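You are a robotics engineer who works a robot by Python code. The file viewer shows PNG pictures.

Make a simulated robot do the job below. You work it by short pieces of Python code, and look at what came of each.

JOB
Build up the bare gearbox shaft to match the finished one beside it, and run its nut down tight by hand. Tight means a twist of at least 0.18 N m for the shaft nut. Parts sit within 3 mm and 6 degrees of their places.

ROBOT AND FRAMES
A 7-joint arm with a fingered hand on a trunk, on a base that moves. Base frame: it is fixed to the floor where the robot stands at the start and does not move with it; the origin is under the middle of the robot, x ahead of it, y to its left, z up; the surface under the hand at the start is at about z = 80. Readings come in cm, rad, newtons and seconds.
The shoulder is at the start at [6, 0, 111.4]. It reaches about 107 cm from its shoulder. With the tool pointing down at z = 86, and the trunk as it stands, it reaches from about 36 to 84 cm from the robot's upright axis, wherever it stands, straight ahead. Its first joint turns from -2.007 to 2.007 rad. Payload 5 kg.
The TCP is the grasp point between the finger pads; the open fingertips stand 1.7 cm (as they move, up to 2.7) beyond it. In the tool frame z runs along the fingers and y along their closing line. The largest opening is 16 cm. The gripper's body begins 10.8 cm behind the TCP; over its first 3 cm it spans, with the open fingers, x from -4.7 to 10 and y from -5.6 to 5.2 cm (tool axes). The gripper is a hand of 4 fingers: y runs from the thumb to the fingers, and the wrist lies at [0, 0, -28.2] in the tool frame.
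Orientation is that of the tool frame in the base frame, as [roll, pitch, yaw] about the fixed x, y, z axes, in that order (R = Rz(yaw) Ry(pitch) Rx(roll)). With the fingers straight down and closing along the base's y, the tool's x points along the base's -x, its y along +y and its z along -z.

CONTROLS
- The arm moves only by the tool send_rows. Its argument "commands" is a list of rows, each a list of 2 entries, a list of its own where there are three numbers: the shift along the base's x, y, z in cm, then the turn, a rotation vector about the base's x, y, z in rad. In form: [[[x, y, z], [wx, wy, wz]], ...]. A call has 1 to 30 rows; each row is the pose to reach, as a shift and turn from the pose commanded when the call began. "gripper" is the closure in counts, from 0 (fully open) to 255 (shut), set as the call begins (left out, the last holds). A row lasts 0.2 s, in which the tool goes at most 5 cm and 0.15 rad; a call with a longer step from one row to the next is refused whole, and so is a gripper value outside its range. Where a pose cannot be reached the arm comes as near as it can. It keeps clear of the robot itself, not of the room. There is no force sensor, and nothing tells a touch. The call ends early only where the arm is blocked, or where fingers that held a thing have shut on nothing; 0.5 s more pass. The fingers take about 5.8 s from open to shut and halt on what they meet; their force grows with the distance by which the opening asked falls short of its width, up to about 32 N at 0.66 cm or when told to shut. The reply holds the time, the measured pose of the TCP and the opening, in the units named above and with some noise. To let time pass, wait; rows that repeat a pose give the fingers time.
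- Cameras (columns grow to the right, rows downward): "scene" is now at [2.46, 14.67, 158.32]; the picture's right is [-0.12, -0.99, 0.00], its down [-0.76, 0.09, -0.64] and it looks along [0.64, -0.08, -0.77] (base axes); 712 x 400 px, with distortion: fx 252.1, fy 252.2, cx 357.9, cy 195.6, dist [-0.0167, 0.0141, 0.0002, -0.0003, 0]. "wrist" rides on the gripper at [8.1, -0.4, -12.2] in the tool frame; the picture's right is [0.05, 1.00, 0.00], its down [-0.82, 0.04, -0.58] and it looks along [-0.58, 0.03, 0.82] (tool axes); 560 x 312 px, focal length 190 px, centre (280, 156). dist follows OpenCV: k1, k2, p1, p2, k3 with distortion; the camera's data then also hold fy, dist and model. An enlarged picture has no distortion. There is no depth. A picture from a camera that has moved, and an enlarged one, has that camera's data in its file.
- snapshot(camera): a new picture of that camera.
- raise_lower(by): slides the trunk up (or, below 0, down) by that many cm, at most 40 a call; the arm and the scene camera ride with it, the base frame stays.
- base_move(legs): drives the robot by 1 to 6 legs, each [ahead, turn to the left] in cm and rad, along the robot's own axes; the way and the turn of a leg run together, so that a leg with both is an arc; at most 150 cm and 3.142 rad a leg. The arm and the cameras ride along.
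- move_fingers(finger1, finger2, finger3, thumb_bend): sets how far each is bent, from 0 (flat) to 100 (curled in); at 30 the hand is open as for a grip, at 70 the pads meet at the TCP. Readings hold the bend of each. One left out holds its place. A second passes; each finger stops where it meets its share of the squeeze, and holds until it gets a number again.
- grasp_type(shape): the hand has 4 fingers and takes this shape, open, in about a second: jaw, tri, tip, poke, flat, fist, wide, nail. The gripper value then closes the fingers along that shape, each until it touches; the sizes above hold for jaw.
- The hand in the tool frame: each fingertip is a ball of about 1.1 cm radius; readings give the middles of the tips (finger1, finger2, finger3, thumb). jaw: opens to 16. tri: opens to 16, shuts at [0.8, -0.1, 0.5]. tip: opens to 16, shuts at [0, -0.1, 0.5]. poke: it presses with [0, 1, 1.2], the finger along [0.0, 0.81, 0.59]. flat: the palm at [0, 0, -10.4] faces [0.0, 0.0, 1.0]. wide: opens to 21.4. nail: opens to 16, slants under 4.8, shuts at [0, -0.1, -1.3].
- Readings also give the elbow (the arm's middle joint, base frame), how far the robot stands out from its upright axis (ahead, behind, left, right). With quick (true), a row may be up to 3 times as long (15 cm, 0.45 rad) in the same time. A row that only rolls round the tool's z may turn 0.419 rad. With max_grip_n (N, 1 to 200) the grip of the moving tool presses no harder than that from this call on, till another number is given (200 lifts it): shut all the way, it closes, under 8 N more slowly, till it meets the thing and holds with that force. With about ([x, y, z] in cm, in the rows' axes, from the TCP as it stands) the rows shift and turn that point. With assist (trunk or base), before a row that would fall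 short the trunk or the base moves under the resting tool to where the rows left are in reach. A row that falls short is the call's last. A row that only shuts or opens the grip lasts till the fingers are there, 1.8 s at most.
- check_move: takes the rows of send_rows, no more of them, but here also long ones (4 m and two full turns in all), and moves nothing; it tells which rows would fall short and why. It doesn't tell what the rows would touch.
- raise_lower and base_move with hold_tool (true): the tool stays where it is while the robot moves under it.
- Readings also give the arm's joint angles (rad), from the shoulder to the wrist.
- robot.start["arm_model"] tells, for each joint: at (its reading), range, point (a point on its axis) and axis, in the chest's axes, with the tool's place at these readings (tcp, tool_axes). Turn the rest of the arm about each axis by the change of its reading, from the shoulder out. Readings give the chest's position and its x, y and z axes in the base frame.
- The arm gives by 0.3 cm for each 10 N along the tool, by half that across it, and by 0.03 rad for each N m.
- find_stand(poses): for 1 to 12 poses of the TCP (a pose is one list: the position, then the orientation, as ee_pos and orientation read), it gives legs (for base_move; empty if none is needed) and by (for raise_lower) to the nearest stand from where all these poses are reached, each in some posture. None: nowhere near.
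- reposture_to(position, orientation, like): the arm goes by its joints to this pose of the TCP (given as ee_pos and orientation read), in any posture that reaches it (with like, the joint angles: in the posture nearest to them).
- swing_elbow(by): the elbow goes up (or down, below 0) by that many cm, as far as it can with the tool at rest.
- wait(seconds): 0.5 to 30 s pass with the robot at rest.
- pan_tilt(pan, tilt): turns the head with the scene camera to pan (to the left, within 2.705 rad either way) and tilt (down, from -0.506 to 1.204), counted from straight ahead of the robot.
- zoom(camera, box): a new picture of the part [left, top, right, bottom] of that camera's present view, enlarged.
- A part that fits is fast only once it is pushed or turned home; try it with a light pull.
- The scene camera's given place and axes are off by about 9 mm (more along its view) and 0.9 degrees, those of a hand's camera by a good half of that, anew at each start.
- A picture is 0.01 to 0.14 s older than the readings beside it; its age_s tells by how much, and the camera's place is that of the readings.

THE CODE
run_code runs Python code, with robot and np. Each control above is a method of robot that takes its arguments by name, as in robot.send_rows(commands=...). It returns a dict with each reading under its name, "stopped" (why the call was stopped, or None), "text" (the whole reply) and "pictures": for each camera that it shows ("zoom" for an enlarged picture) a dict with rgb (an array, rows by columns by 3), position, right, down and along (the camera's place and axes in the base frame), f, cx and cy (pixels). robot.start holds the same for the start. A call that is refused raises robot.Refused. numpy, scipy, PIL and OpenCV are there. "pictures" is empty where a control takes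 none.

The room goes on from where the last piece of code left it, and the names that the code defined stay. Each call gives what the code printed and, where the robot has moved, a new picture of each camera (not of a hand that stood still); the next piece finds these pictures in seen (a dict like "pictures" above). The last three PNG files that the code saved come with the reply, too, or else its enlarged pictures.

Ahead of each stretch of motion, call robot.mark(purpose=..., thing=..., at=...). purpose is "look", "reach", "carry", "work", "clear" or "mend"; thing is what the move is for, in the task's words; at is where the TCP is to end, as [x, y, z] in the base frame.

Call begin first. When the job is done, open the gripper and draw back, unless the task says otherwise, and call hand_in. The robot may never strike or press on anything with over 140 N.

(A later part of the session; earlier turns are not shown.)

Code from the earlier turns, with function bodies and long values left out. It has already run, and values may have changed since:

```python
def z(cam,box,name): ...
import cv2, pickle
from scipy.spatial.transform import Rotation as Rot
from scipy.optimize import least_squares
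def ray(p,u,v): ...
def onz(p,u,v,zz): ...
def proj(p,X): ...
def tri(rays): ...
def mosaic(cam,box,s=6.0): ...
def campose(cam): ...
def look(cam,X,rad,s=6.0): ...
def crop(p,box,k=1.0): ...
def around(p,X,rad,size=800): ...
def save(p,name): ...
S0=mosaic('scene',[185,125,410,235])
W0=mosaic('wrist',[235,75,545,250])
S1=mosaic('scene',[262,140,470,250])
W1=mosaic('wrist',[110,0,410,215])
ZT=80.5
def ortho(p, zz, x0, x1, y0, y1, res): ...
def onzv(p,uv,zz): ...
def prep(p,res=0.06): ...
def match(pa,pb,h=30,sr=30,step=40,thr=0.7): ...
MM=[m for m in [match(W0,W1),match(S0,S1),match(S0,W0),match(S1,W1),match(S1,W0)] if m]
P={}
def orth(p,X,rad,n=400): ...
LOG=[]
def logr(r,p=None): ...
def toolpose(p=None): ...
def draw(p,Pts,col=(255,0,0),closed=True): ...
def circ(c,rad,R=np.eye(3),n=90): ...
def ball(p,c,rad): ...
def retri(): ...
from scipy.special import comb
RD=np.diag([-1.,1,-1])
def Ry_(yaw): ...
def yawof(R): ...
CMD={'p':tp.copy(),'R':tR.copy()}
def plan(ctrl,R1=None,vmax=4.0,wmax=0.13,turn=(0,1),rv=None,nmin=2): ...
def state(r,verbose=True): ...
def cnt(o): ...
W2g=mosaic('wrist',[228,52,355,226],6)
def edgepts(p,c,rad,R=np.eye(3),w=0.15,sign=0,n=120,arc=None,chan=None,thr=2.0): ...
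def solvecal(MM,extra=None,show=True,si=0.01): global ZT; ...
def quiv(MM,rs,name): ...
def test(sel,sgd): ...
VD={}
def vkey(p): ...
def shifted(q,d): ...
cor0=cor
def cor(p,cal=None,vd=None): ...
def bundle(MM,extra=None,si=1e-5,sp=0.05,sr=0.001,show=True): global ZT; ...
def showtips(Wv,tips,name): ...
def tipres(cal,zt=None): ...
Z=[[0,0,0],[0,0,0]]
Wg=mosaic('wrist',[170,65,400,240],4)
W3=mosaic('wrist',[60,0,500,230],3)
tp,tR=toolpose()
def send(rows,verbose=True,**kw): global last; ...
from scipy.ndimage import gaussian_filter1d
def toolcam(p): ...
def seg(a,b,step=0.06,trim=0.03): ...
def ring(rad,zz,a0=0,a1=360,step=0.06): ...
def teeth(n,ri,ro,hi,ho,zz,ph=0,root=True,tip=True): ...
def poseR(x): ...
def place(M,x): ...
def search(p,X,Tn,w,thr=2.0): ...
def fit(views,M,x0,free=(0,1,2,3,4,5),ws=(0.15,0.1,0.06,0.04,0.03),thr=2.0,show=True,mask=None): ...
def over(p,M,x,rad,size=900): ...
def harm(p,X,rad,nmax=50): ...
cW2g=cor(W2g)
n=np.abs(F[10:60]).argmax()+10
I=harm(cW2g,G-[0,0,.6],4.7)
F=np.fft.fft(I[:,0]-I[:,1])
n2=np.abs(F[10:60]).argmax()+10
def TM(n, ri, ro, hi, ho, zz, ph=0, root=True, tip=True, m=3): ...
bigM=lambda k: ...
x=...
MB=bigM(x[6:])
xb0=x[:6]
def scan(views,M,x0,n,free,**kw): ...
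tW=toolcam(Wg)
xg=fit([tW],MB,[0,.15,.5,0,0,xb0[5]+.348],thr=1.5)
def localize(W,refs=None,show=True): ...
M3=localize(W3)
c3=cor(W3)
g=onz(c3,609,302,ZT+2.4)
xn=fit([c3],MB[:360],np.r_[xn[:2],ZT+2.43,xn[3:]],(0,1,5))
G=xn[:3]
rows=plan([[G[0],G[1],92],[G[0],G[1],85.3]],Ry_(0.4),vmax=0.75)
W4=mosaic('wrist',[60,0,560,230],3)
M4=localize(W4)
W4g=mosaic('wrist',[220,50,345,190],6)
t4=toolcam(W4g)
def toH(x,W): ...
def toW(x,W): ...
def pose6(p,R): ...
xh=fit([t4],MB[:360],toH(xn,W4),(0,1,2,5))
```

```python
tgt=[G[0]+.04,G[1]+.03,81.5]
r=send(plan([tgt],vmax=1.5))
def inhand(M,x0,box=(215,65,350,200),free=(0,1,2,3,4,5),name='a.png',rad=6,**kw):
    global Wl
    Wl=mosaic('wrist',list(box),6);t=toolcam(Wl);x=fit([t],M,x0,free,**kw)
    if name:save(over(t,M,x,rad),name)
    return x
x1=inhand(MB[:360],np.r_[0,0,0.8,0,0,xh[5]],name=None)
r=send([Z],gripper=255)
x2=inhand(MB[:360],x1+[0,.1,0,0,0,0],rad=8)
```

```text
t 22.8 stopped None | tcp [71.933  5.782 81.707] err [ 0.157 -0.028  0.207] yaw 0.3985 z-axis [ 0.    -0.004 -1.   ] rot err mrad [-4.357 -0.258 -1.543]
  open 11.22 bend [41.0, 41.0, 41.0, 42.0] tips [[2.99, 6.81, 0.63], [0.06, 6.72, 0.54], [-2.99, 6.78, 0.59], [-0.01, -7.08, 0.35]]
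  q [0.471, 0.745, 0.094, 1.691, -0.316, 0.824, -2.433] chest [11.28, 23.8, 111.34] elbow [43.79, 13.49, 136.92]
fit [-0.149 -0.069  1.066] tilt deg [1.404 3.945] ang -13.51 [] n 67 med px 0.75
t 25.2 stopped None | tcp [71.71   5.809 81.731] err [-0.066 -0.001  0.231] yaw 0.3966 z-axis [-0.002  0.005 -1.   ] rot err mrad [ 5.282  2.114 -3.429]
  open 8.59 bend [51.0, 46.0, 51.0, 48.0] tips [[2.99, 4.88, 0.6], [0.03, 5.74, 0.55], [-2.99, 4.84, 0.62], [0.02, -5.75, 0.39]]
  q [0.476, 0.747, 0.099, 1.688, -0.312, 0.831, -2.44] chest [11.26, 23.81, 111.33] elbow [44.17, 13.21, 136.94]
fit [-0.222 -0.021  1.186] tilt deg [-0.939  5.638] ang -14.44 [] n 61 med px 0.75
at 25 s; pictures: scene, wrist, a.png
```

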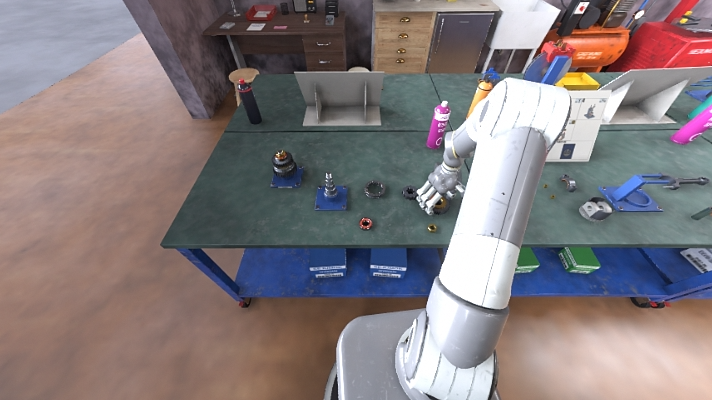

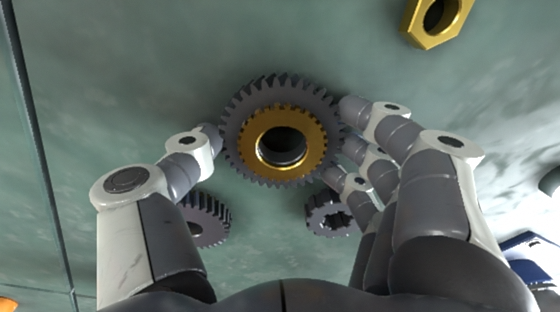

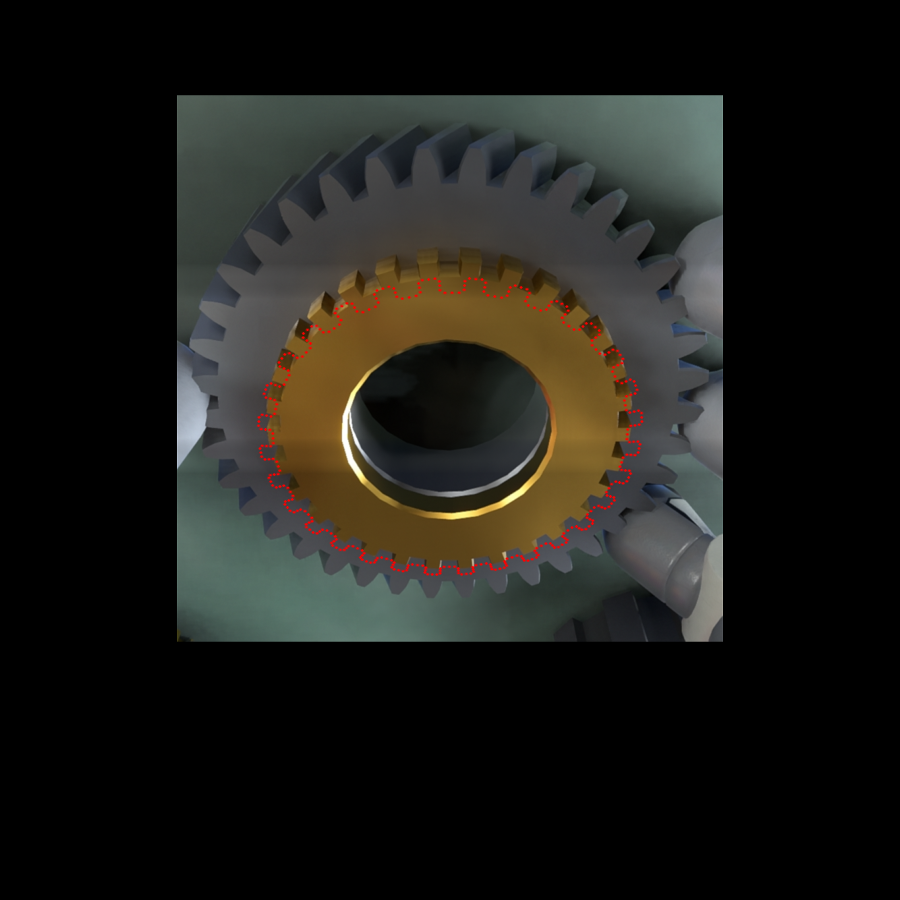

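```python
def gsearch(views,M,x0,rng,N=6000,seed=0):
    rg=np.random.default_rng(seed);x0=np.array(x0,float)[:6];rng=np.array(rng,float)
    M=M[rg.permutation(len(M))[:300]];GG=[]
    for p in views:
        sc=p['f']/((x0[:3]-p['position'])@p['along']);lv=[]
        for sg in (0.05,0.025):
            g=cv2.GaussianBlur(np.sqrt(p['rgb'].astype(np.float32))*16,(0,0),max(0.8,sg*sc))
            gx=cv2.Sobel(g,cv2.CV_32F,1,0);gy=cv2.Sobel(g,cv2.CV_32F,0,1)
            J=np.stack([(gx*gx).sum(2)-(gy*gy).sum(2),2*(gx*gy).sum(2)],-1);E=(gx*gx+gy*gy).sum(2)
            lv.append(J/(E+(60/max(0.8,sg*sc))**2)[...,None])
        GG.append(lv)
    def score(xs,l):
        R=(Rot.from_rotvec(np.c_[xs[:,3:5],np.zeros(len(xs))])*Rot.from_rotvec(np.c_[np.zeros((len(xs),2)),xs[:,5]])).as_matrix()
        X=np.einsum('nij,mj->nmi',R,M[:,:3])+xs[:,None,:3];Tn=np.einsum('nij,mj->nmi',R,M[:,3:6]);s=0
        for p,lv in zip(views,GG):
            uv=proj(p,X);t=proj(p,X+.01*Tn)-uv;t/=np.linalg.norm(t,axis=2)[...,None];uv=uv.astype(np.float32)
            J=cv2.remap(lv[l],uv[...,0],uv[...,1],cv2.INTER_LINEAR)
            s=s+(J[...,0]*(t[...,1]**2-t[...,0]**2)-J[...,1]*2*t[...,0]*t[...,1]).mean(1)
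        return s/len(views)
    xs=x0+rng*rg.uniform(-1,1,(N,6));s=score(xs,0)
    for it,k in enumerate((.3,.2,.15,.1,.07,.05,.03,.02)):
        top=xs[np.argsort(-s)[:40]];i=rg.integers(0,40,(3,1500))
        xs=np.vstack([top,top[i[0]]+0.5*(top[i[1]]-top[i[2]])*rg.integers(0,2,(1500,1))+rng*k*.5*rg.normal(size=(1500,6))]);s=score(xs,int(it>3))
    return xs[s.argmax()],s.max()
def inhand(M,x0,rng=(.3,.3,.3,.02,.02,.05),box=(215,65,350,200),free=(0,1,2,3,4,5),name='a.png',rad=6,new=True,**kw):
    global Wl
    if new:Wl=mosaic('wrist',list(box),6)
    t=toolcam(Wl);x,s=gsearch([t],M,x0,rng);print('score %.2f'%s,end=' ');x=fit([t],M,x,free,ws=(.05,.04,.03),thr=1.2,**kw)
    if name:save(over(t,M,x,rad),name)
    return x
x2=inhand(MB[:360],np.r_[0,0,0.65,0,0,xh[5]],new=False,name=None)
best=max((gsearch([toolcam(Wl)],MB[360:],x2+[0,0,0,0,0,k*np.pi/15],[.01,.01,.01,0,0,.001],N=50)[1],k) for k in range(15));print(best)
x2=inhand(MB,x2+[0,0,0,0,0,best[1]*np.pi/15],rng=(.05,.05,.05,.01,.01,.01),new=False)
```

```text
score 0.64 fit [-0.069 -0.02   0.507] tilt deg [-0.244  0.202] ang -14.23 [] n 358 med px 0.36
(np.float64(0.4433260637391563), 13)
score 0.56 fit [-0.101 -0.025  0.549] tilt deg [-0.262  0.197] ang 141.77 [] n 660 med px 0.54
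at 25 s; pictures: a.png
```

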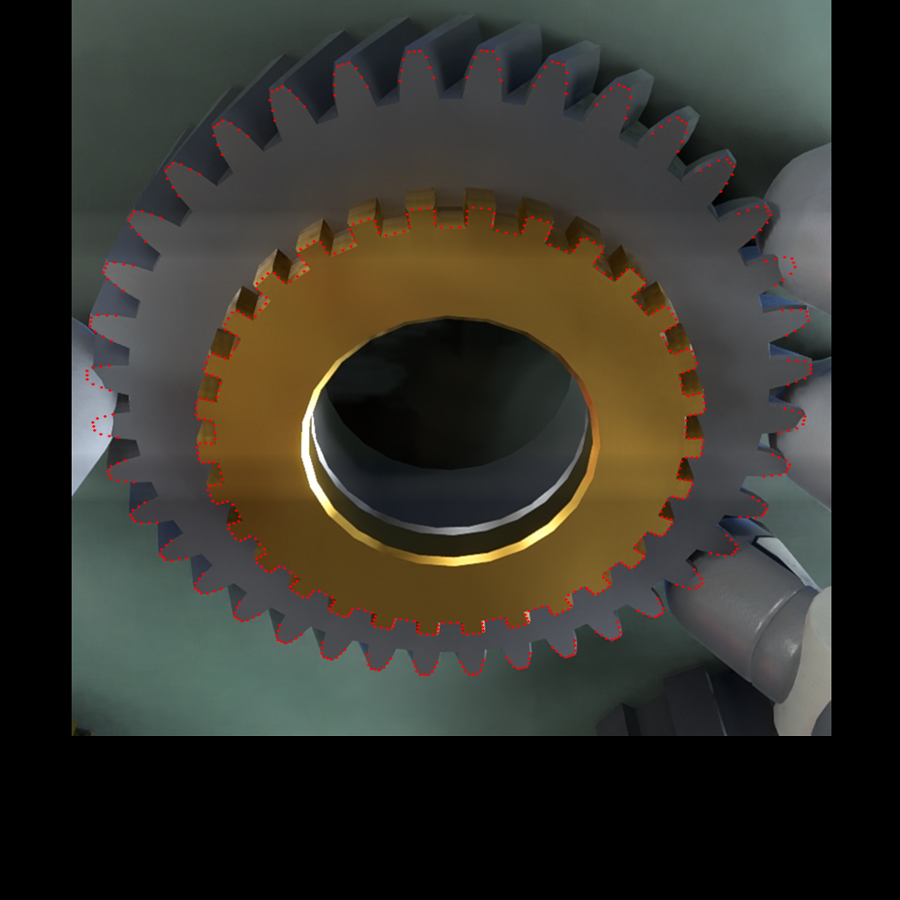

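```python
tgt=CMD['p']+[0,0,1.0]
robot.mark(purpose='mend',thing='big gear',at=tgt.tolist())
r=send(plan([tgt],vmax=0.35))
x3=inhand(MB,x2,rng=(.3,.3,.3,.05,.05,.03))
```

```text
t 27.0 stopped None | tcp [71.769  5.895 82.344] err [-0.007  0.086 -0.156] yaw 0.3974 z-axis [ 0.001 -0.005 -1.   ] rot err mrad [-4.982 -0.624 -2.652]
  open 8.58 bend [51.0, 46.0, 51.0, 48.0] tips [[2.99, 4.88, 0.6], [0.03, 5.74, 0.55], [-2.99, 4.84, 0.62], [0.02, -5.75, 0.39]]
  q [0.471, 0.731, 0.096, 1.696, -0.319, 0.833, -2.435] chest [11.34, 23.78, 111.33] elbow [43.87, 13.28, 137.7]
score 0.53 fit [-0.106 -0.033  0.506] tilt deg [-0.337  0.244] ang 141.80 [] n 654 med px 0.58
at 27 s; pictures: scene, wrist, a.png
```

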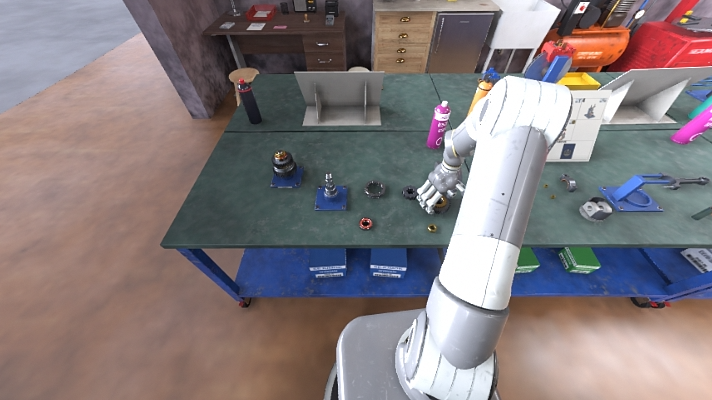

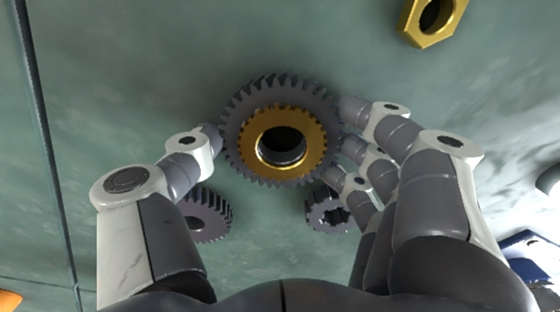

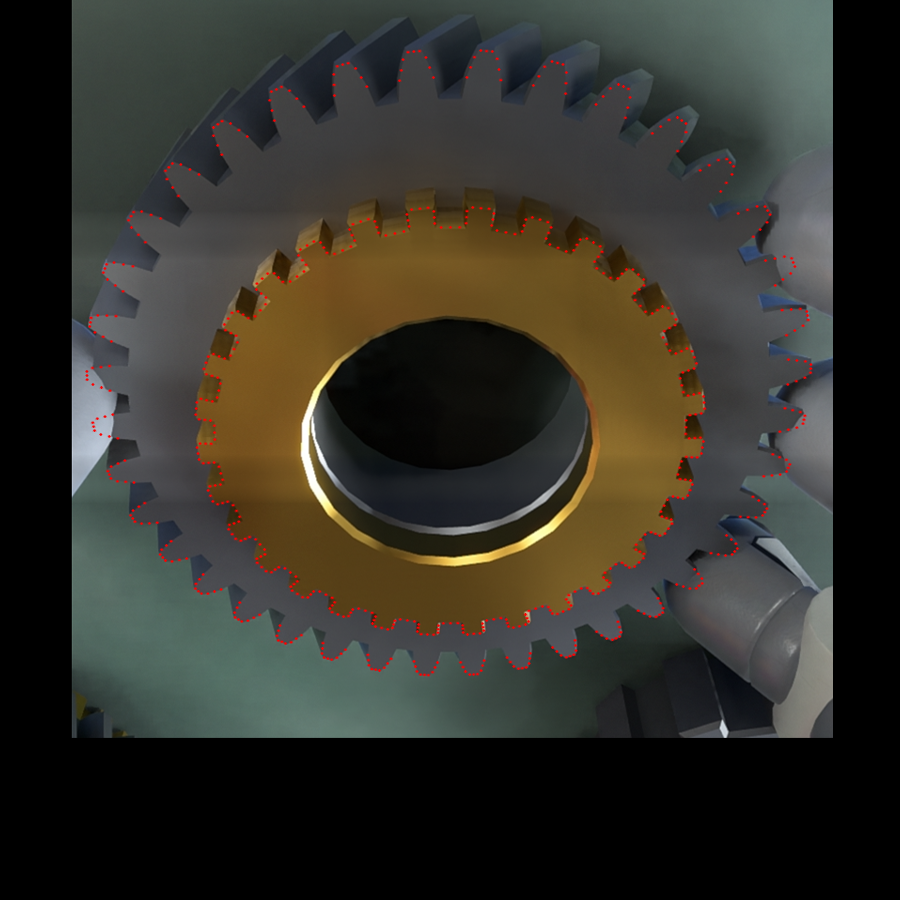

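```python
r=robot.wait(seconds=2);state(r)
x4=inhand(MB,x3,rng=(.3,.3,.3,.05,.05,.03))
```

```text
t 29.0 stopped None | tcp [71.766  5.831 82.554] err [-0.01   0.022  0.054] yaw 0.3996 z-axis [ 0.001 -0.004 -1.   ] rot err mrad [-3.606 -1.291 -0.353]
  open 8.58 bend [51.0, 46.0, 51.0, 48.0] tips [[2.99, 4.88, 0.6], [0.03, 5.74, 0.55], [-2.99, 4.84, 0.62], [0.02, -5.75, 0.39]]
  q [0.473, 0.728, 0.096, 1.696, -0.319, 0.836, -2.436] chest [11.33, 23.78, 111.33] elbow [43.76, 13.4, 137.85]
score 0.55 fit [-0.112 -0.034  0.505] tilt deg [-0.346  0.25 ] ang 141.81 [] n 661 med px 0.57
at 29 s; pictures: scene, wrist, a.png
```

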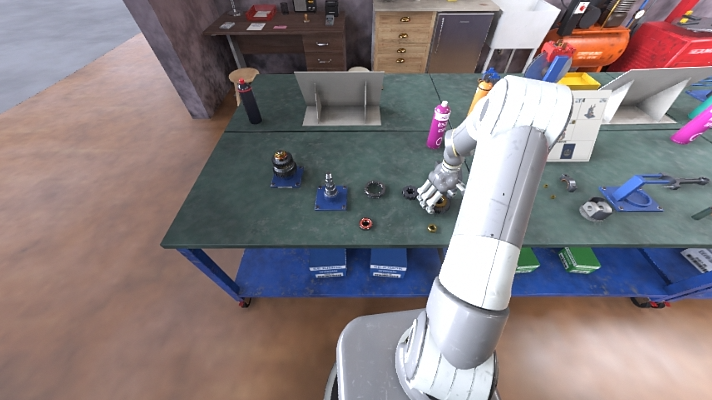

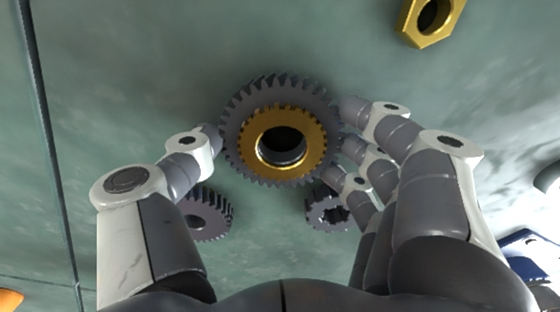

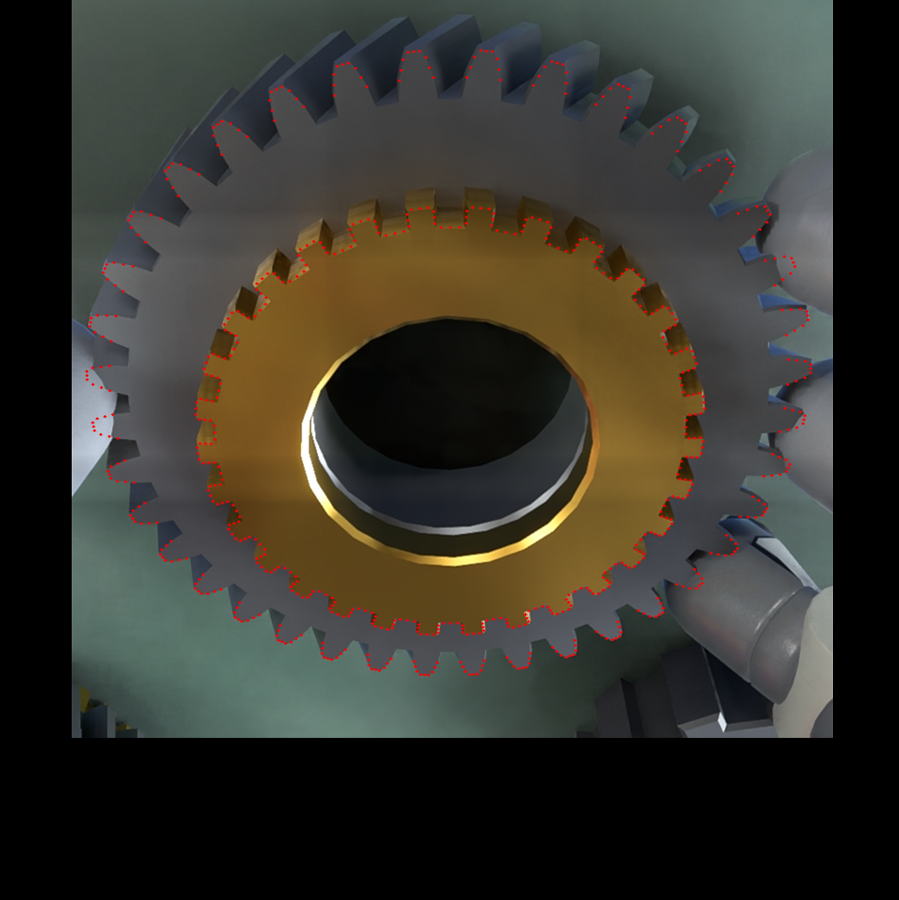

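```python
T=P['top'].copy();c=CMD['p'].copy()
def planv(ctrl,R1=None,vh=2.0,vz=0.8,wmax=0.1,ramp=3.0,turn=(0,1),rv=None):
    C=np.array([CMD['p']]+[np.array(c,float) for c in ctrl]);n=len(C)-1
    u=np.linspace(0,1,600)
    B=sum(comb(n,i)*np.outer(u**i*(1-u)**(n-i),C[i]) for i in range(n+1))
    s=np.r_[0,np.cumsum(np.linalg.norm(np.diff(B,axis=0)/[vh,vh,vz],axis=1))]+u*1e-6
    if rv is None: rv=np.zeros(3) if R1 is None else Rot.from_matrix(R1@CMD['R'].T).as_rotvec()
    rv=np.array(rv,float)
    for N in range(2,31):
        t=(np.arange(N)+0.5);a=min(ramp,N/2)
        v=np.minimum(1,np.minimum(t,N-t)/a);f=np.cumsum(v)/v.sum()
        g=np.clip((f-turn[0])/(turn[1]-turn[0]),0,1);ww=np.outer(g,rv)
        if (v/v.sum()).max()*s[-1]<=1 and np.diff(np.r_[0,g]).max()*np.linalg.norm(rv)<=wmax:break
    pp=np.stack([np.interp(f*s[-1],s,B[:,k]) for k in range(3)],1)-CMD['p']
    return [[a.tolist(),b.tolist()] for a,b in zip(pp,ww)]
rows=planv([[c[0],c[1],87],[70.5,10,88],[70.5,22,90.5]]);print(np.array([r_[0] for r_ in rows])+c)
robot.mark(purpose='carry',thing='big gear',at=[T[0],T[1],86.5])
r=send(rows)
x5=inhand(MB,x4,rng=(.3,.3,.3,.05,.05,.03))
```

```text
[[71.776  5.811 82.632]
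 [71.77   5.83  83.03 ]
 [71.744  5.926 83.691]
 [71.682  6.174 84.479]
 [71.584  6.618 85.252]
 [71.45   7.312 85.995]
 [71.291  8.287 86.683]
 [71.124  9.523 87.301]
 [70.965 10.958 87.847]
 [70.826 12.527 88.331]
 [70.713 14.178 88.771]
 [70.625 15.88  89.18 ]
 [70.562 17.612 89.569]
 [70.522 19.361 89.946]
 [70.504 20.826 90.255]
 [70.5   21.706 90.439]
 [70.5   22.    90.5  ]]
t 32.6 stopped None | tcp [70.445 21.989 90.619] err [-0.055 -0.011  0.119] yaw 0.3981 z-axis [ 0.001 -0.004 -1.   ] rot err mrad [-4.46  -0.955 -1.934]
  open 8.58 bend [51.0, 46.0, 51.0, 48.0] tips [[2.99, 4.88, 0.6], [0.03, 5.74, 0.55], [-2.99, 4.84, 0.62], [0.02, -5.75, 0.39]]
  q [0.215, 0.51, 0.122, 1.834, -0.337, 0.934, -2.183] chest [11.32, 23.81, 111.3] elbow [39.45, 21.85, 143.15]
score 0.51 fit [-0.105 -0.021  0.491] tilt deg [-0.362  0.22 ] ang 141.81 [] n 620 med px 0.53
at 33 s; pictures: scene, wrist, a.png
```

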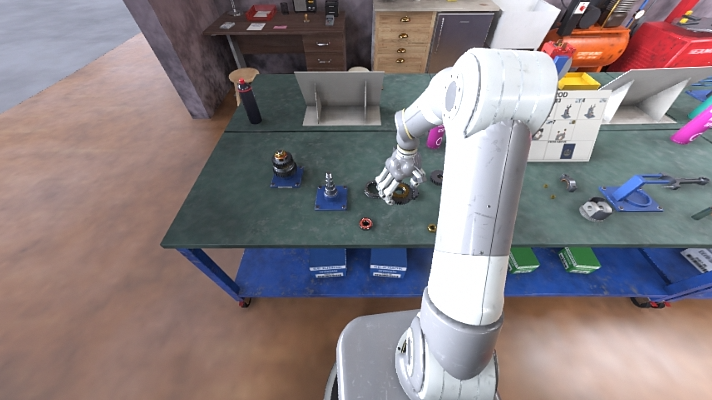

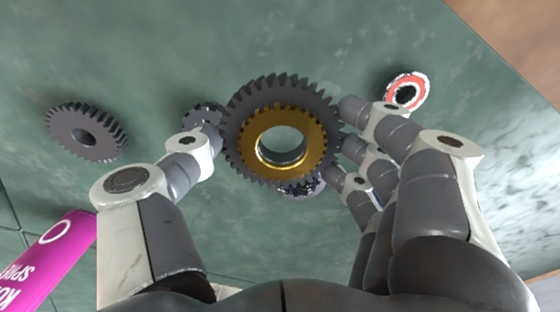

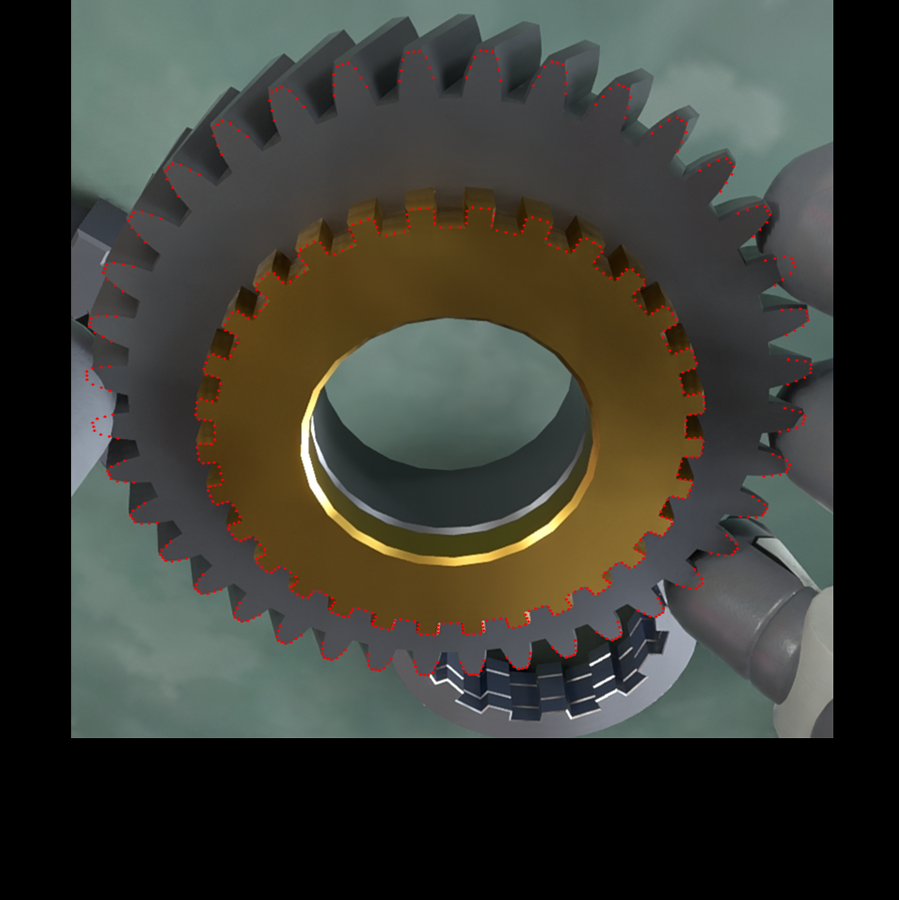

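```python
W5=mosaic('wrist',[0,0,560,230],3);M5=localize(W5)
def thin(ms,n=60):
    o=[]
    for a,b,ua,ub in ms:
        i=np.random.default_rng(0).permutation(len(ua))[:n];o.append((a,b,ua[i],ub[i]))
    return o
MM+=thin(M3)+thin(M4)+thin(M5)
rs=bundle(MM,tipres);retri()
def RM(rad,zz,a0=0,a1=360,n=60):
    a=np.radians(np.linspace(a0,a1,n));return np.stack([rad*np.cos(a),rad*np.sin(a),a*0+zz,-np.sin(a),np.cos(a),a*0],1)
shM=lambda k:np.vstack([RM(k[0],0),RM(k[1],-7.6,130,270),RM(k[2],-10,130,270),RM(k[3],-13.6,150,250)])
vs=[cor(v) for v in (S0,S1,W1)]
xs_=fit(vs,shM,np.r_[P['top'],0,0,0,.8,1.75,2.4,2.8],(0,1,2,6,7,8,9),ws=(.06,.05,.04));save(np.hstack([over(v,shM(xs_[6:])+[0,0,7,0,0,0],xs_-np.r_[0,0,7,np.zeros(7)],7.5,900)[:,150:750] for v in vs]),'a.png')
T=xs_[:3].copy()
c=CMD['p'].copy()
rows=planv([[70.5,27,97.5],[72,33,98.3],[T[0]+.1,T[1]+.05,97.4]]);print((np.array([r_[0] for r_ in rows])+c)[::2])
r=send(rows)
x6=inhand(MB,x5,name='b.png');W6=mosaic('wrist',[0,0,560,230],3);M6=localize(W6)
print('gear world',toW(x6,W6),'shaft',T);save(look('scene',T-[0,0,2],11),'c.png')
```

```text
loc [ 0.059 -0.03  -0.002] [-0.292 -0.806  1.197] n 528 med 0.006
wrist [-0.158  0.319 -0.002] [-0.233  0.573 -0.297] [-0.  0.  0.] sd [0.03  0.027 0.062] [0.025 0.048 0.063] [0.001 0.001 0.001]
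scene [-0.161  0.269 -1.109] [ 0.061 -0.378 -0.087] [0. 0. 0.] sd [0.09  0.055 0.107] [0.042 0.062 0.069] [0.001 0.001 0.001]
('wrist', 46.77, -2.12, 123.61) [-0.03   0.04   0.023] [-0.564 -0.347 -0.221]
('wrist', 58.06, 25.31, 123.6) [-0.053 -0.106  0.021] [ 0.871  0.241 -0.085]
('scene', 2.46, 14.67, 158.32) [-0.008  0.034 -0.043] [-0.075 -0.337  0.032]
('scene', 12.61, 38.62, 158.32) [ 0.004 -0.032  0.048] [0.084 0.387 0.029]
('wrist', 62.08, 2.08, 100.23) [ 0.017  0.089 -0.066] [ 0.502  0.075 -1.444]
('wrist', 63.4, 10.77, 107.87) [ 0.004 -0.011 -0.   ] [0.424 1.08  0.038]
('wrist', 64.32, 2.14, 97.62) [0.011 0.006 0.024] [-0.081 -0.401  1.279]
('wrist', 63.07, 18.39, 102.89) [ 0.054 -0.02  -0.007] [-0.138 -0.847  0.627]
ZT 79.98825626639079 0.06930239383622958 cost 497.37870597015495
[(160, 0.01), (267, 0.016), (145, 0.014), (213, 0.012), (121, 0.013), (50, 0.017), (62, 0.015), (37, 0.019), (60, 0.009), (60, 0.008), (60, 0.012), (26, 0.009), (24, 0.008), (19, 0.01), (60, 0.013), (60, 0.01), (60, 0.012)]
big [69.938 -0.046 82.383] 2.39
hub [77.65  15.328 81.832] 1.84
sleeve [79.799 29.605 81.977] 1.99
small [85.019  1.611 82.417] 2.43
bearing [63.172 34.273 81.447] 1.46
nut [60.534 10.136 81.232] 1.24
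top [76.605 47.255 94.585] 14.6
top2 [89.277 66.786 94.549] 14.56
fit [76.662 47.324 94.561] tilt deg [0. 0.] ang 0.00 [0.814 1.781 2.415 2.937] n 670 med px 0.31
Traceback (most recent call last):
  File "code30", line 13, in <module>
    xs_=fit(vs,shM,np.r_[P['top'],0,0,0,.8,1.75,2.4,2.8],(0,1,2,6,7,8,9),ws=(.06,.05,.04));save(np.hstack([over(v,shM(xs_[6:])+[0,0,7,0,0,0],xs_-np.r_[0,0,7,np.zeros(7)],7.5,900)[:,150:750] for v in vs]),'a.png')
                                                                                                ~~~~~~~~~^^^^^^^^^^^^^^^^^^^^^^^^^^^^^^^^^^^^^^^^^^^^^^^^^^^^^^^^^^^^^^^^^^^^^^^^^^^^^^^^^^^^^^^^^^^^^^^^^^
ValueError: all the input array dimensions except for the concatenation axis must match exactly, but along dimension 0, the array at index 0 has size 899 and the array at index 1 has size 900
at 33 s; pictures: 211_zoom.png, 212_zoom.png, 213_zoom.png
```

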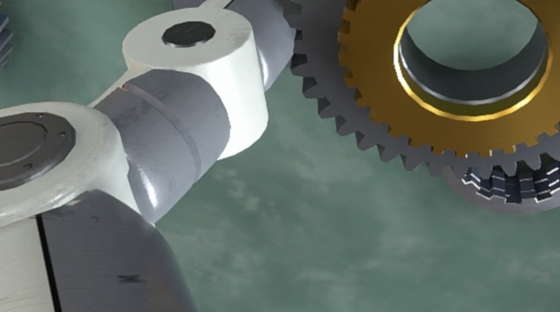

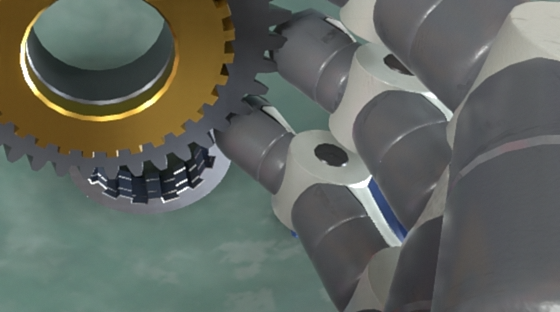

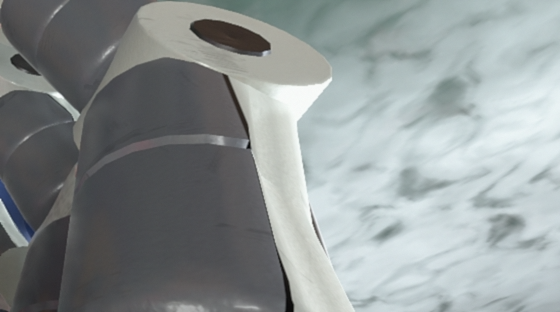

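```python
def crop(p,box,k=1.0):
    l,t,r_,b=box
    M=np.array([[k,0,-l*k],[0,k,-t*k]],float)
    q=dict(p);q.pop('_g',None);q.update(rgb=cv2.warpAffine(p['rgb'] if k>=0.7 else cv2.GaussianBlur(p['rgb'],(0,0),0.4/k),M,(int(round((r_-l)*k)),int(round((b-t)*k))),flags=cv2.INTER_CUBIC),f=p['f']*k,cx=(p['cx']-l)*k,cy=(p['cy']-t)*k)
    return q
save(np.hstack([over(v,shM(xs_[6:])+[0,0,7,0,0,0],xs_-np.r_[0,0,7,np.zeros(7)],7.5,900)[:,150:750] for v in vs]),'a.png')
T=xs_[:3].copy()
c=CMD['p'].copy()
rows=planv([[70.5,27,97.5],[72,33,98.3],[T[0]+.1,T[1]+.05,97.4]]);print((np.array([r_[0] for r_ in rows])+c)[::2])
r=send(rows)
x6=inhand(MB,x5,name='b.png');W6=mosaic('wrist',[0,0,560,230],3);M6=localize(W6)
print('gear world',toW(x6,W6),'shaft',T);save(around(look('scene',T-[0,0,2],11),T-[0,0,2],11),'c.png')
```

```text
[[70.5   22.088 90.622]
 [70.514 22.832 91.596]
 [70.588 24.123 93.032]
 [70.762 25.72  94.417]
 [71.099 27.786 95.692]
 [71.681 30.497 96.734]
 [72.539 33.813 97.394]
 [73.582 37.413 97.668]
 [74.71  41.058 97.684]
 [75.875 44.678 97.553]
 [76.663 47.075 97.419]]
t 38.1 stopped None | tcp [76.684 47.428 97.606] err [-0.078  0.054  0.206] yaw 0.3992 z-axis [-0.    -0.004 -1.   ] rot err mrad [-4.048  0.179 -0.808]
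  open 8.58 bend [51.0, 46.0, 51.0, 48.0] tips [[2.99, 4.88, 0.6], [0.03, 5.74, 0.55], [-2.99, 4.84, 0.62], [0.02, -5.75, 0.39]]
  q [-0.173, 0.663, 0.19, 1.375, -0.504, 1.314, -1.878] chest [11.33, 23.84, 111.3] elbow [42.94, 31.61, 139.43]
score 0.51 fit [-0.101  0.042  0.546] tilt deg [-0.337  0.229] ang 141.91 [] n 627 med px 0.55
loc [-0.01  -0.167 -0.063] [-0.413 -1.038 -1.136] n 1134 med 0.006
gear world [76.581 47.249 98.094 -0.011  0.001  2.875] shaft [76.662 47.324 94.561]
at 38 s; pictures: scene, wrist, a.png, b.png, c.png
```

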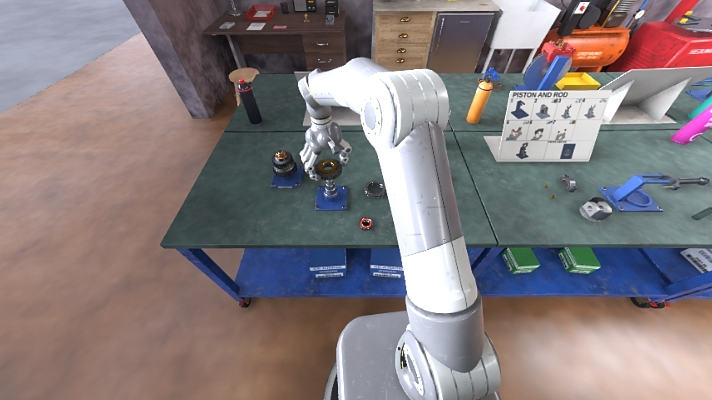

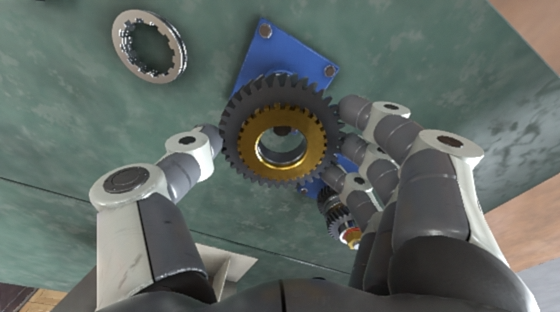

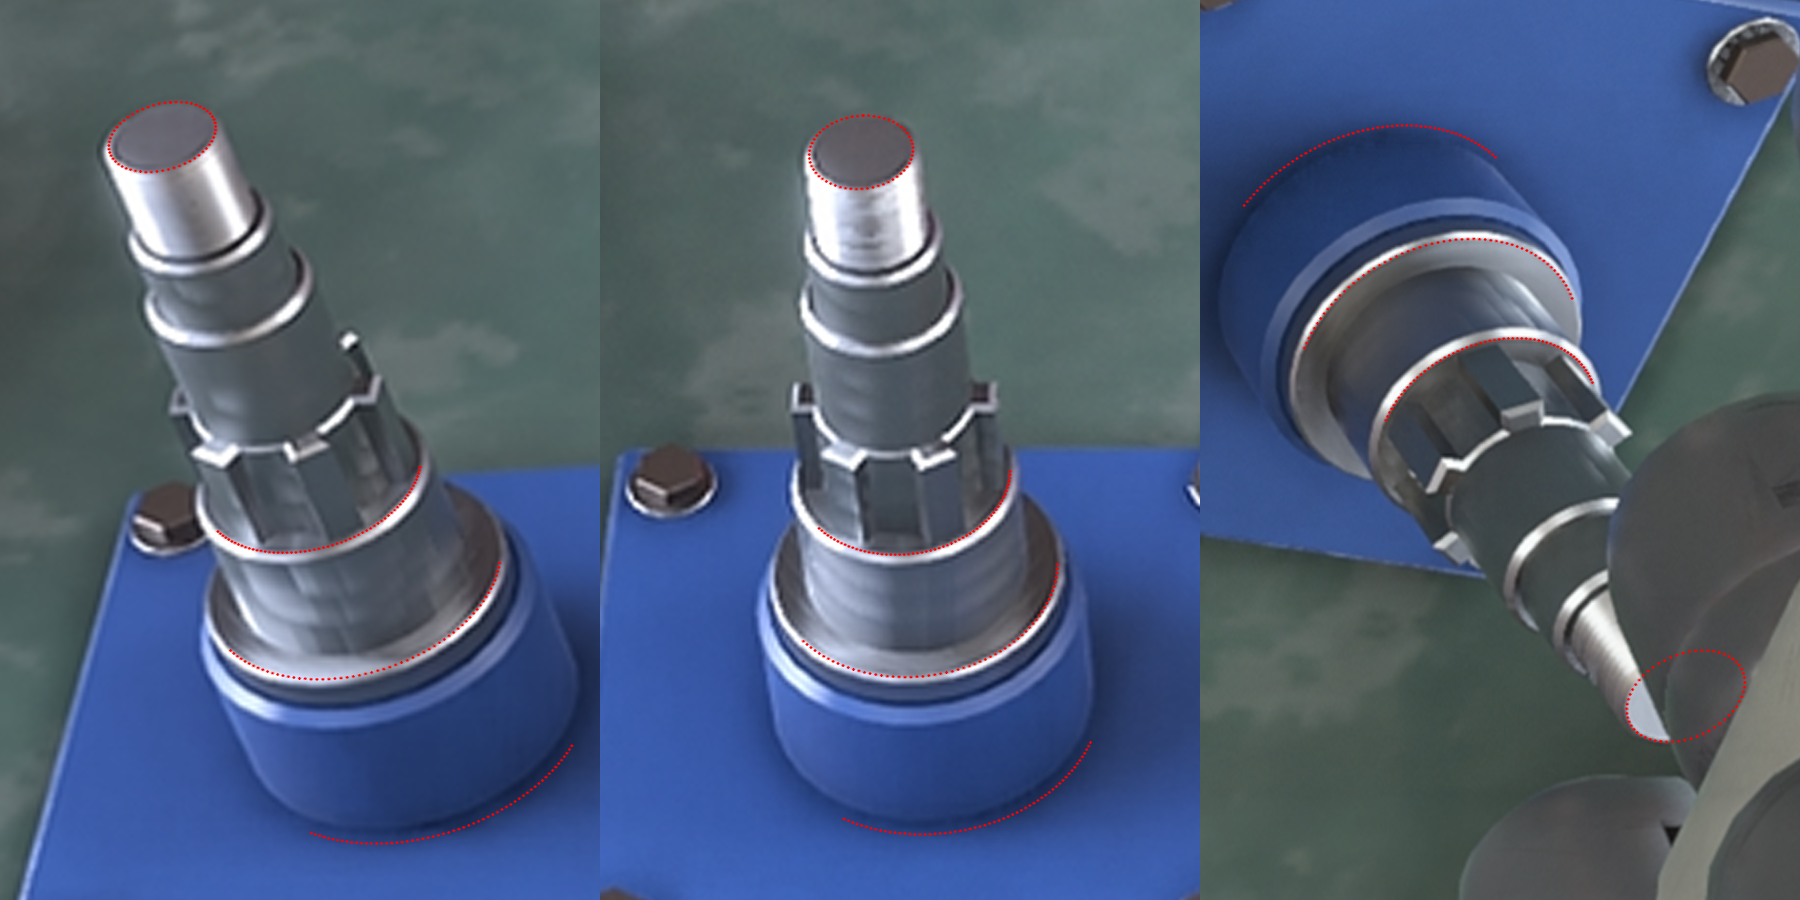

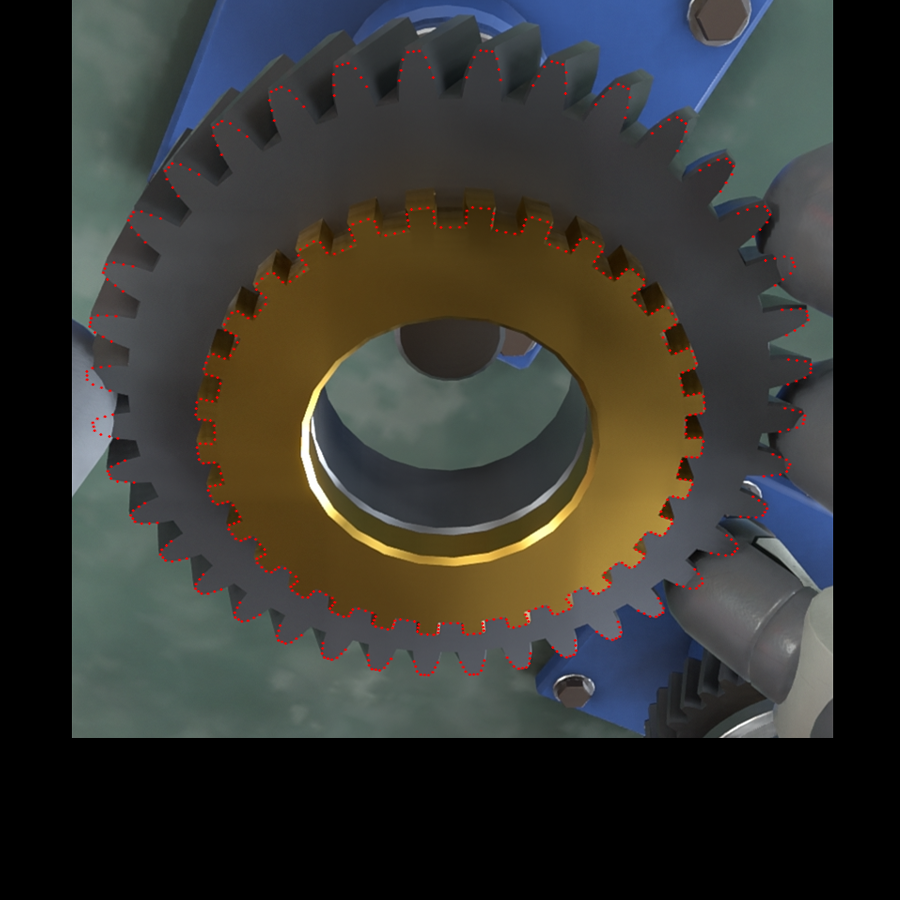

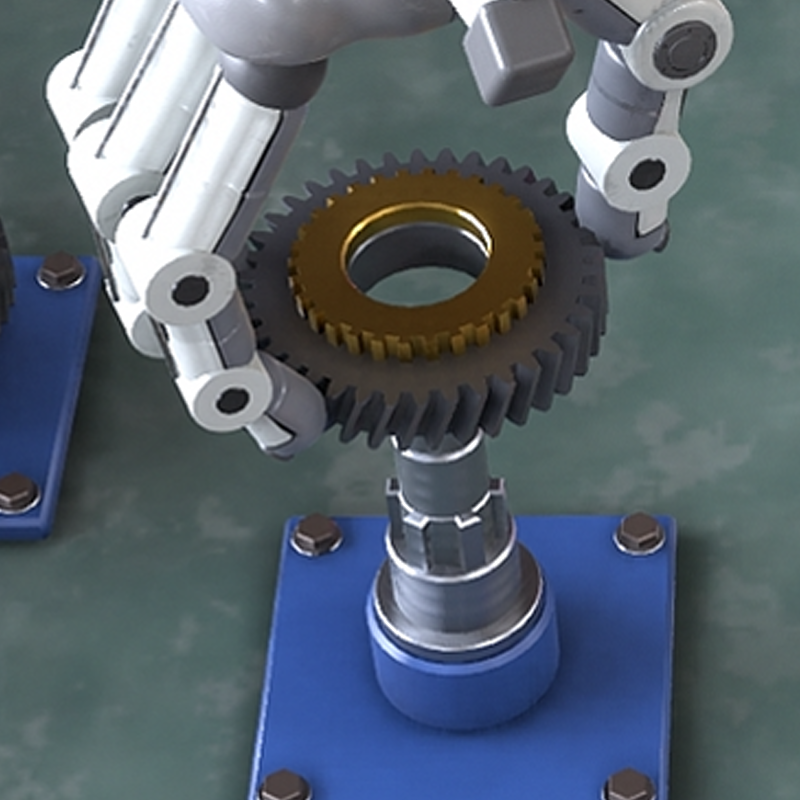

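```python
print(np.array([l[0] for l in LOG]));print(last['pictures'].keys())
TC=np.median([l[0] for l in LOG],0);good=[l for l in LOG if np.linalg.norm(l[0]-TC)<0.15]
TC=np.mean([l[0] for l in good],0);QC=Rot.from_matrix([l[1] for l in good]).mean().as_matrix();print('cam in tool',-QC.T@TC)
def toolpose(p=None):
    p=p or campose('wrist');p=p.get('raw') or p
    R=np.stack([p['right'],p['down'],p['along']],1);U,_,Vt=np.linalg.svd(R);R=U@Vt
    return p['position']+R@TC,R@QC
MM+=thin(M6)
rs=bundle(MM,tipres,sp=0.06);retri()
G=P['big']
x=fit([cor(W2g),cor(W0),cor(W1)],bigM,np.r_[G+[.06,0,0],0,0,xb0[5],3.123,3.366,-.679,.152],free=[0,1,2,5,6,7,8,9],ws=(.08,.06,.04,.03),thr=1.5)
MB=bigM(x[6:])
shM=lambda k:np.vstack([RM(k[0],0),RM(k[1],-7.6,130,270),RM(k[2],-10,130,270)])
vs=[cor(v) for v in (S0,S1,W1)]
xs_=fit(vs,shM,np.r_[P['top']+[.05,.07,0],0,0,0,.8,1.78,2.41],(0,1,2,6,7,8),ws=(.06,.05,.04))
x6=inhand(MB,x6,new=False,name=None);print('gear world',toW(x6,W6))
q=cor(Wl);topM=lambda k:np.vstack([RM(k[0],0,-70,110)])
xt=fit([q],topM,np.r_[xs_[:6],.8],(0,1,6),ws=(.06,.05,.03));save(over(q,topM,xt,2,700),'a.png')
```

```text
[[ 0.032 -0.394 14.713]
 [ 0.004 -0.376 14.653]
 [ 0.034 -0.452 14.889]
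 [ 0.17  -0.361 14.717]
 [ 0.326 -0.394 14.722]
 [ 0.034 -0.549 14.862]
 [ 0.046 -0.401 14.723]
 [ 0.22  -0.395 14.711]
 [ 0.143 -0.234 14.824]
 [ 0.087 -0.282 14.707]
 [ 0.107 -0.324 14.8  ]
 [-0.019 -0.358 14.757]
 [ 0.063 -0.462 14.797]]
dict_keys([])
cam in tool [  8.201  -0.476 -12.236]
wrist [-0.185  0.321 -0.018] [-0.244  0.567 -0.291] [-0.  0.  0.] sd [0.03  0.027 0.064] [0.024 0.043 0.057] [0.001 0.001 0.001]
scene [-0.151  0.264 -1.227] [ 0.06  -0.389 -0.084] [0. 0. 0.] sd [0.086 0.059 0.105] [0.041 0.058 0.064] [0.001 0.001 0.001]
('wrist', 46.77, -2.12, 123.61) [-0.042  0.041  0.046] [-0.406 -0.215 -0.024]
('wrist', 58.06, 25.31, 123.6) [-0.055 -0.078  0.051] [1.146 0.392 0.153]
('scene', 2.46, 14.67, 158.32) [-0.016  0.018 -0.048] [-0.095 -0.35   0.027]
('scene', 12.61, 38.62, 158.32) [ 0.007 -0.015  0.055] [0.105 0.408 0.036]
('wrist', 62.08, 2.08, 100.23) [ 0.032  0.098 -0.072] [ 0.64   0.14  -1.311]
('wrist', 63.4, 10.77, 107.87) [0.021 0.004 0.005] [0.641 1.171 0.216]
('wrist', 64.32, 2.14, 97.62) [0.009 0.019 0.017] [-0.089 -0.309  1.434]
('wrist', 63.07, 18.39, 102.89) [ 0.051  0.01  -0.006] [-0.079 -0.715  0.818]
('wrist', 69.33, 43.82, 109.89) [-0.007 -0.097 -0.049] [-0.401 -0.935 -1.03 ]
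ZT 79.97580671618148 0.07161641542831766 cost 532.3287729956517
[(160, 0.01), (267, 0.016), (145, 0.014), (213, 0.012), (121, 0.013), (50, 0.016), (62, 0.015), (37, 0.019), (60, 0.009), (60, 0.008), (60, 0.012), (26, 0.009), (24, 0.009), (19, 0.01), (60, 0.013), (60, 0.01), (60, 0.012), (60, 0.009), (60, 0.009), (60, 0.01)]
big [69.95  -0.064 82.37 ] 2.39
hub [77.67  15.329 81.822] 1.85
sleeve [79.822 29.625 81.968] 1.99
small [85.047  1.596 82.408] 2.43
bearing [63.173 34.298 81.438] 1.46
nut [60.532 10.13  81.22 ] 1.24
top [76.624 47.297 94.594] 14.62
top2 [89.314 66.857 94.56 ] 14.58
fit [70.012 -0.064 82.375] tilt deg [0. 0.] ang -5.70 [ 3.126  3.37  -0.678  0.152] n 2014 med px 0.48
fit [76.632 47.326 94.634] tilt deg [0. 0.] ang 0.00 [0.82  1.776 2.396] n 491 med px 0.25
score 0.51 fit [-0.104  0.047  0.532] tilt deg [-0.35   0.211] ang 141.90 [] n 624 med px 0.59
gear world [76.589 47.291 98.123 -0.012  0.001  2.875]
fit [76.699 47.372 94.634] tilt deg [0. 0.] ang 0.00 [0.785] n 60 med px 0.43
at 38 s; pictures: a.png
```

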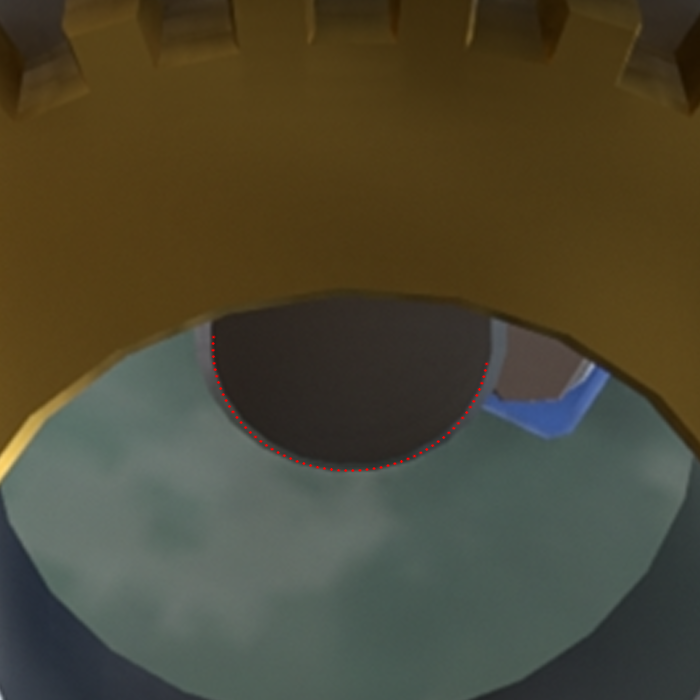

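```python
QC=Rot.from_matrix([l[1] for l in LOG]).mean().as_matrix();cin=-QC.T@np.mean([l[0] for l in LOG],0);print(cin)
cin=(cin+np.array([8.1,-.4,-12.2]))/2;TC=-QC@cin
rs=bundle(MM,tipres,sp=0.06,show=False);retri()
vs=[cor(v) for v in (S0,S1,W1)]
xs_=fit(vs,shM,np.r_[P['top']+[.02,.04,0],0,0,0,.8,1.78,2.41],(0,1,2,6,7,8),ws=(.06,.05,.04));T=xs_[:3]+[.02,.02,-.02]
x6=inhand(MB,x6,new=False,name=None)
def aim(xh,pw,ang=None):
    # TCP pose that puts the held part (pose xh in hand frame) level at pw
    Rp=poseR(xh)
    if ang is None:ang=yawof(CMD['R'])+xh[5]
    RH=Rot.from_euler('z',ang).as_matrix()@Rp.T
    return np.array(pw)-RH@xh[:3],RH@RD
def track(W):
    h=toW(np.zeros(6),W);e=h[:3]-CMD['p'];er=Rot.from_matrix(poseR(h)@RD@CMD['R'].T).as_rotvec();print('true-cmd',e,er*1e3);return e,er
e,er=track(W6)
p1,R1=aim(x6,[T[0],T[1],T[2]-7.6+2.4+0.4]);p1=p1-e;R1=Rot.from_rotvec(-er).as_matrix()@R1;print(p1-CMD['p'])
r=send(planv([[p1[0],p1[1],95],p1],R1,vz=1.0,turn=(0,.4)))
def where(M,xh,**kw):
    global Ww
    xh=inhand(M,xh,**kw);Ww=mosaic('wrist',[0,0,560,230],3);localize(Ww);xw=toW(xh,Ww)
    print('part-shaft',xw[:2]-T[:2],'z-top %.3f'%(xw[2]-T[2]),'tilt deg',np.degrees(xw[3:5]),'ang %.2f'%np.degrees(xw[5]));e,er=track(Ww);return xh,xw,e,er
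x7,xw,e,er=where(MB,x6)
```

```text
[  8.199  -0.511 -12.268]
big [69.915 -0.08  82.366] 2.39
hub [77.637 15.31  81.817] 1.85
sleeve [79.79  29.603 81.963] 1.99
small [85.011  1.577 82.403] 2.43
bearing [63.145 34.278 81.433] 1.46
nut [60.501 10.114 81.215] 1.24
top [76.596 47.273 94.588] 14.62
top2 [89.287 66.829 94.554] 14.58
fit [76.619 47.315 94.604] tilt deg [0. 0.] ang 0.00 [0.817 1.777 2.405] n 495 med px 0.25
score 0.51 fit [-0.092  0.051  0.521] tilt deg [-0.336  0.23 ] ang 141.89 [] n 626 med px 0.60
true-cmd [-0.096 -0.121  0.196] [-4.443 -0.763 -1.845]
[ 0.079  0.075 -8.333]
t 40.8 stopped None | tcp [76.811 47.438 89.143] err [-0.029 -0.011  0.076] yaw 0.3967 z-axis [-0.002  0.011 -1.   ] rot err mrad [-0.881  2.256 -5.1  ]
  open 8.58 bend [51.0, 46.0, 51.0, 48.0] tips [[2.99, 4.88, 0.6], [0.03, 5.74, 0.55], [-2.99, 4.84, 0.62], [0.02, -5.75, 0.39]]
  q [-0.176, 0.763, 0.173, 1.431, -0.435, 1.117, -1.817] chest [11.34, 23.84, 111.31] elbow [45.79, 32.35, 136.67]
score 0.44 fit [-0.087  0.053  0.514] tilt deg [-0.375  0.245] ang 141.88 [] n 560 med px 0.57
loc [-0.002 -0.106  0.061] [ 0.766 -0.154  0.766] n 491 med 0.007
part-shaft [0.07  0.021] z-top -4.861 tilt deg [0.207 0.162] ang 164.65
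true-cmd [-0.032 -0.102  0.141] [-0.115  2.104 -4.334]
at 41 s; pictures: scene, wrist, a.png
```

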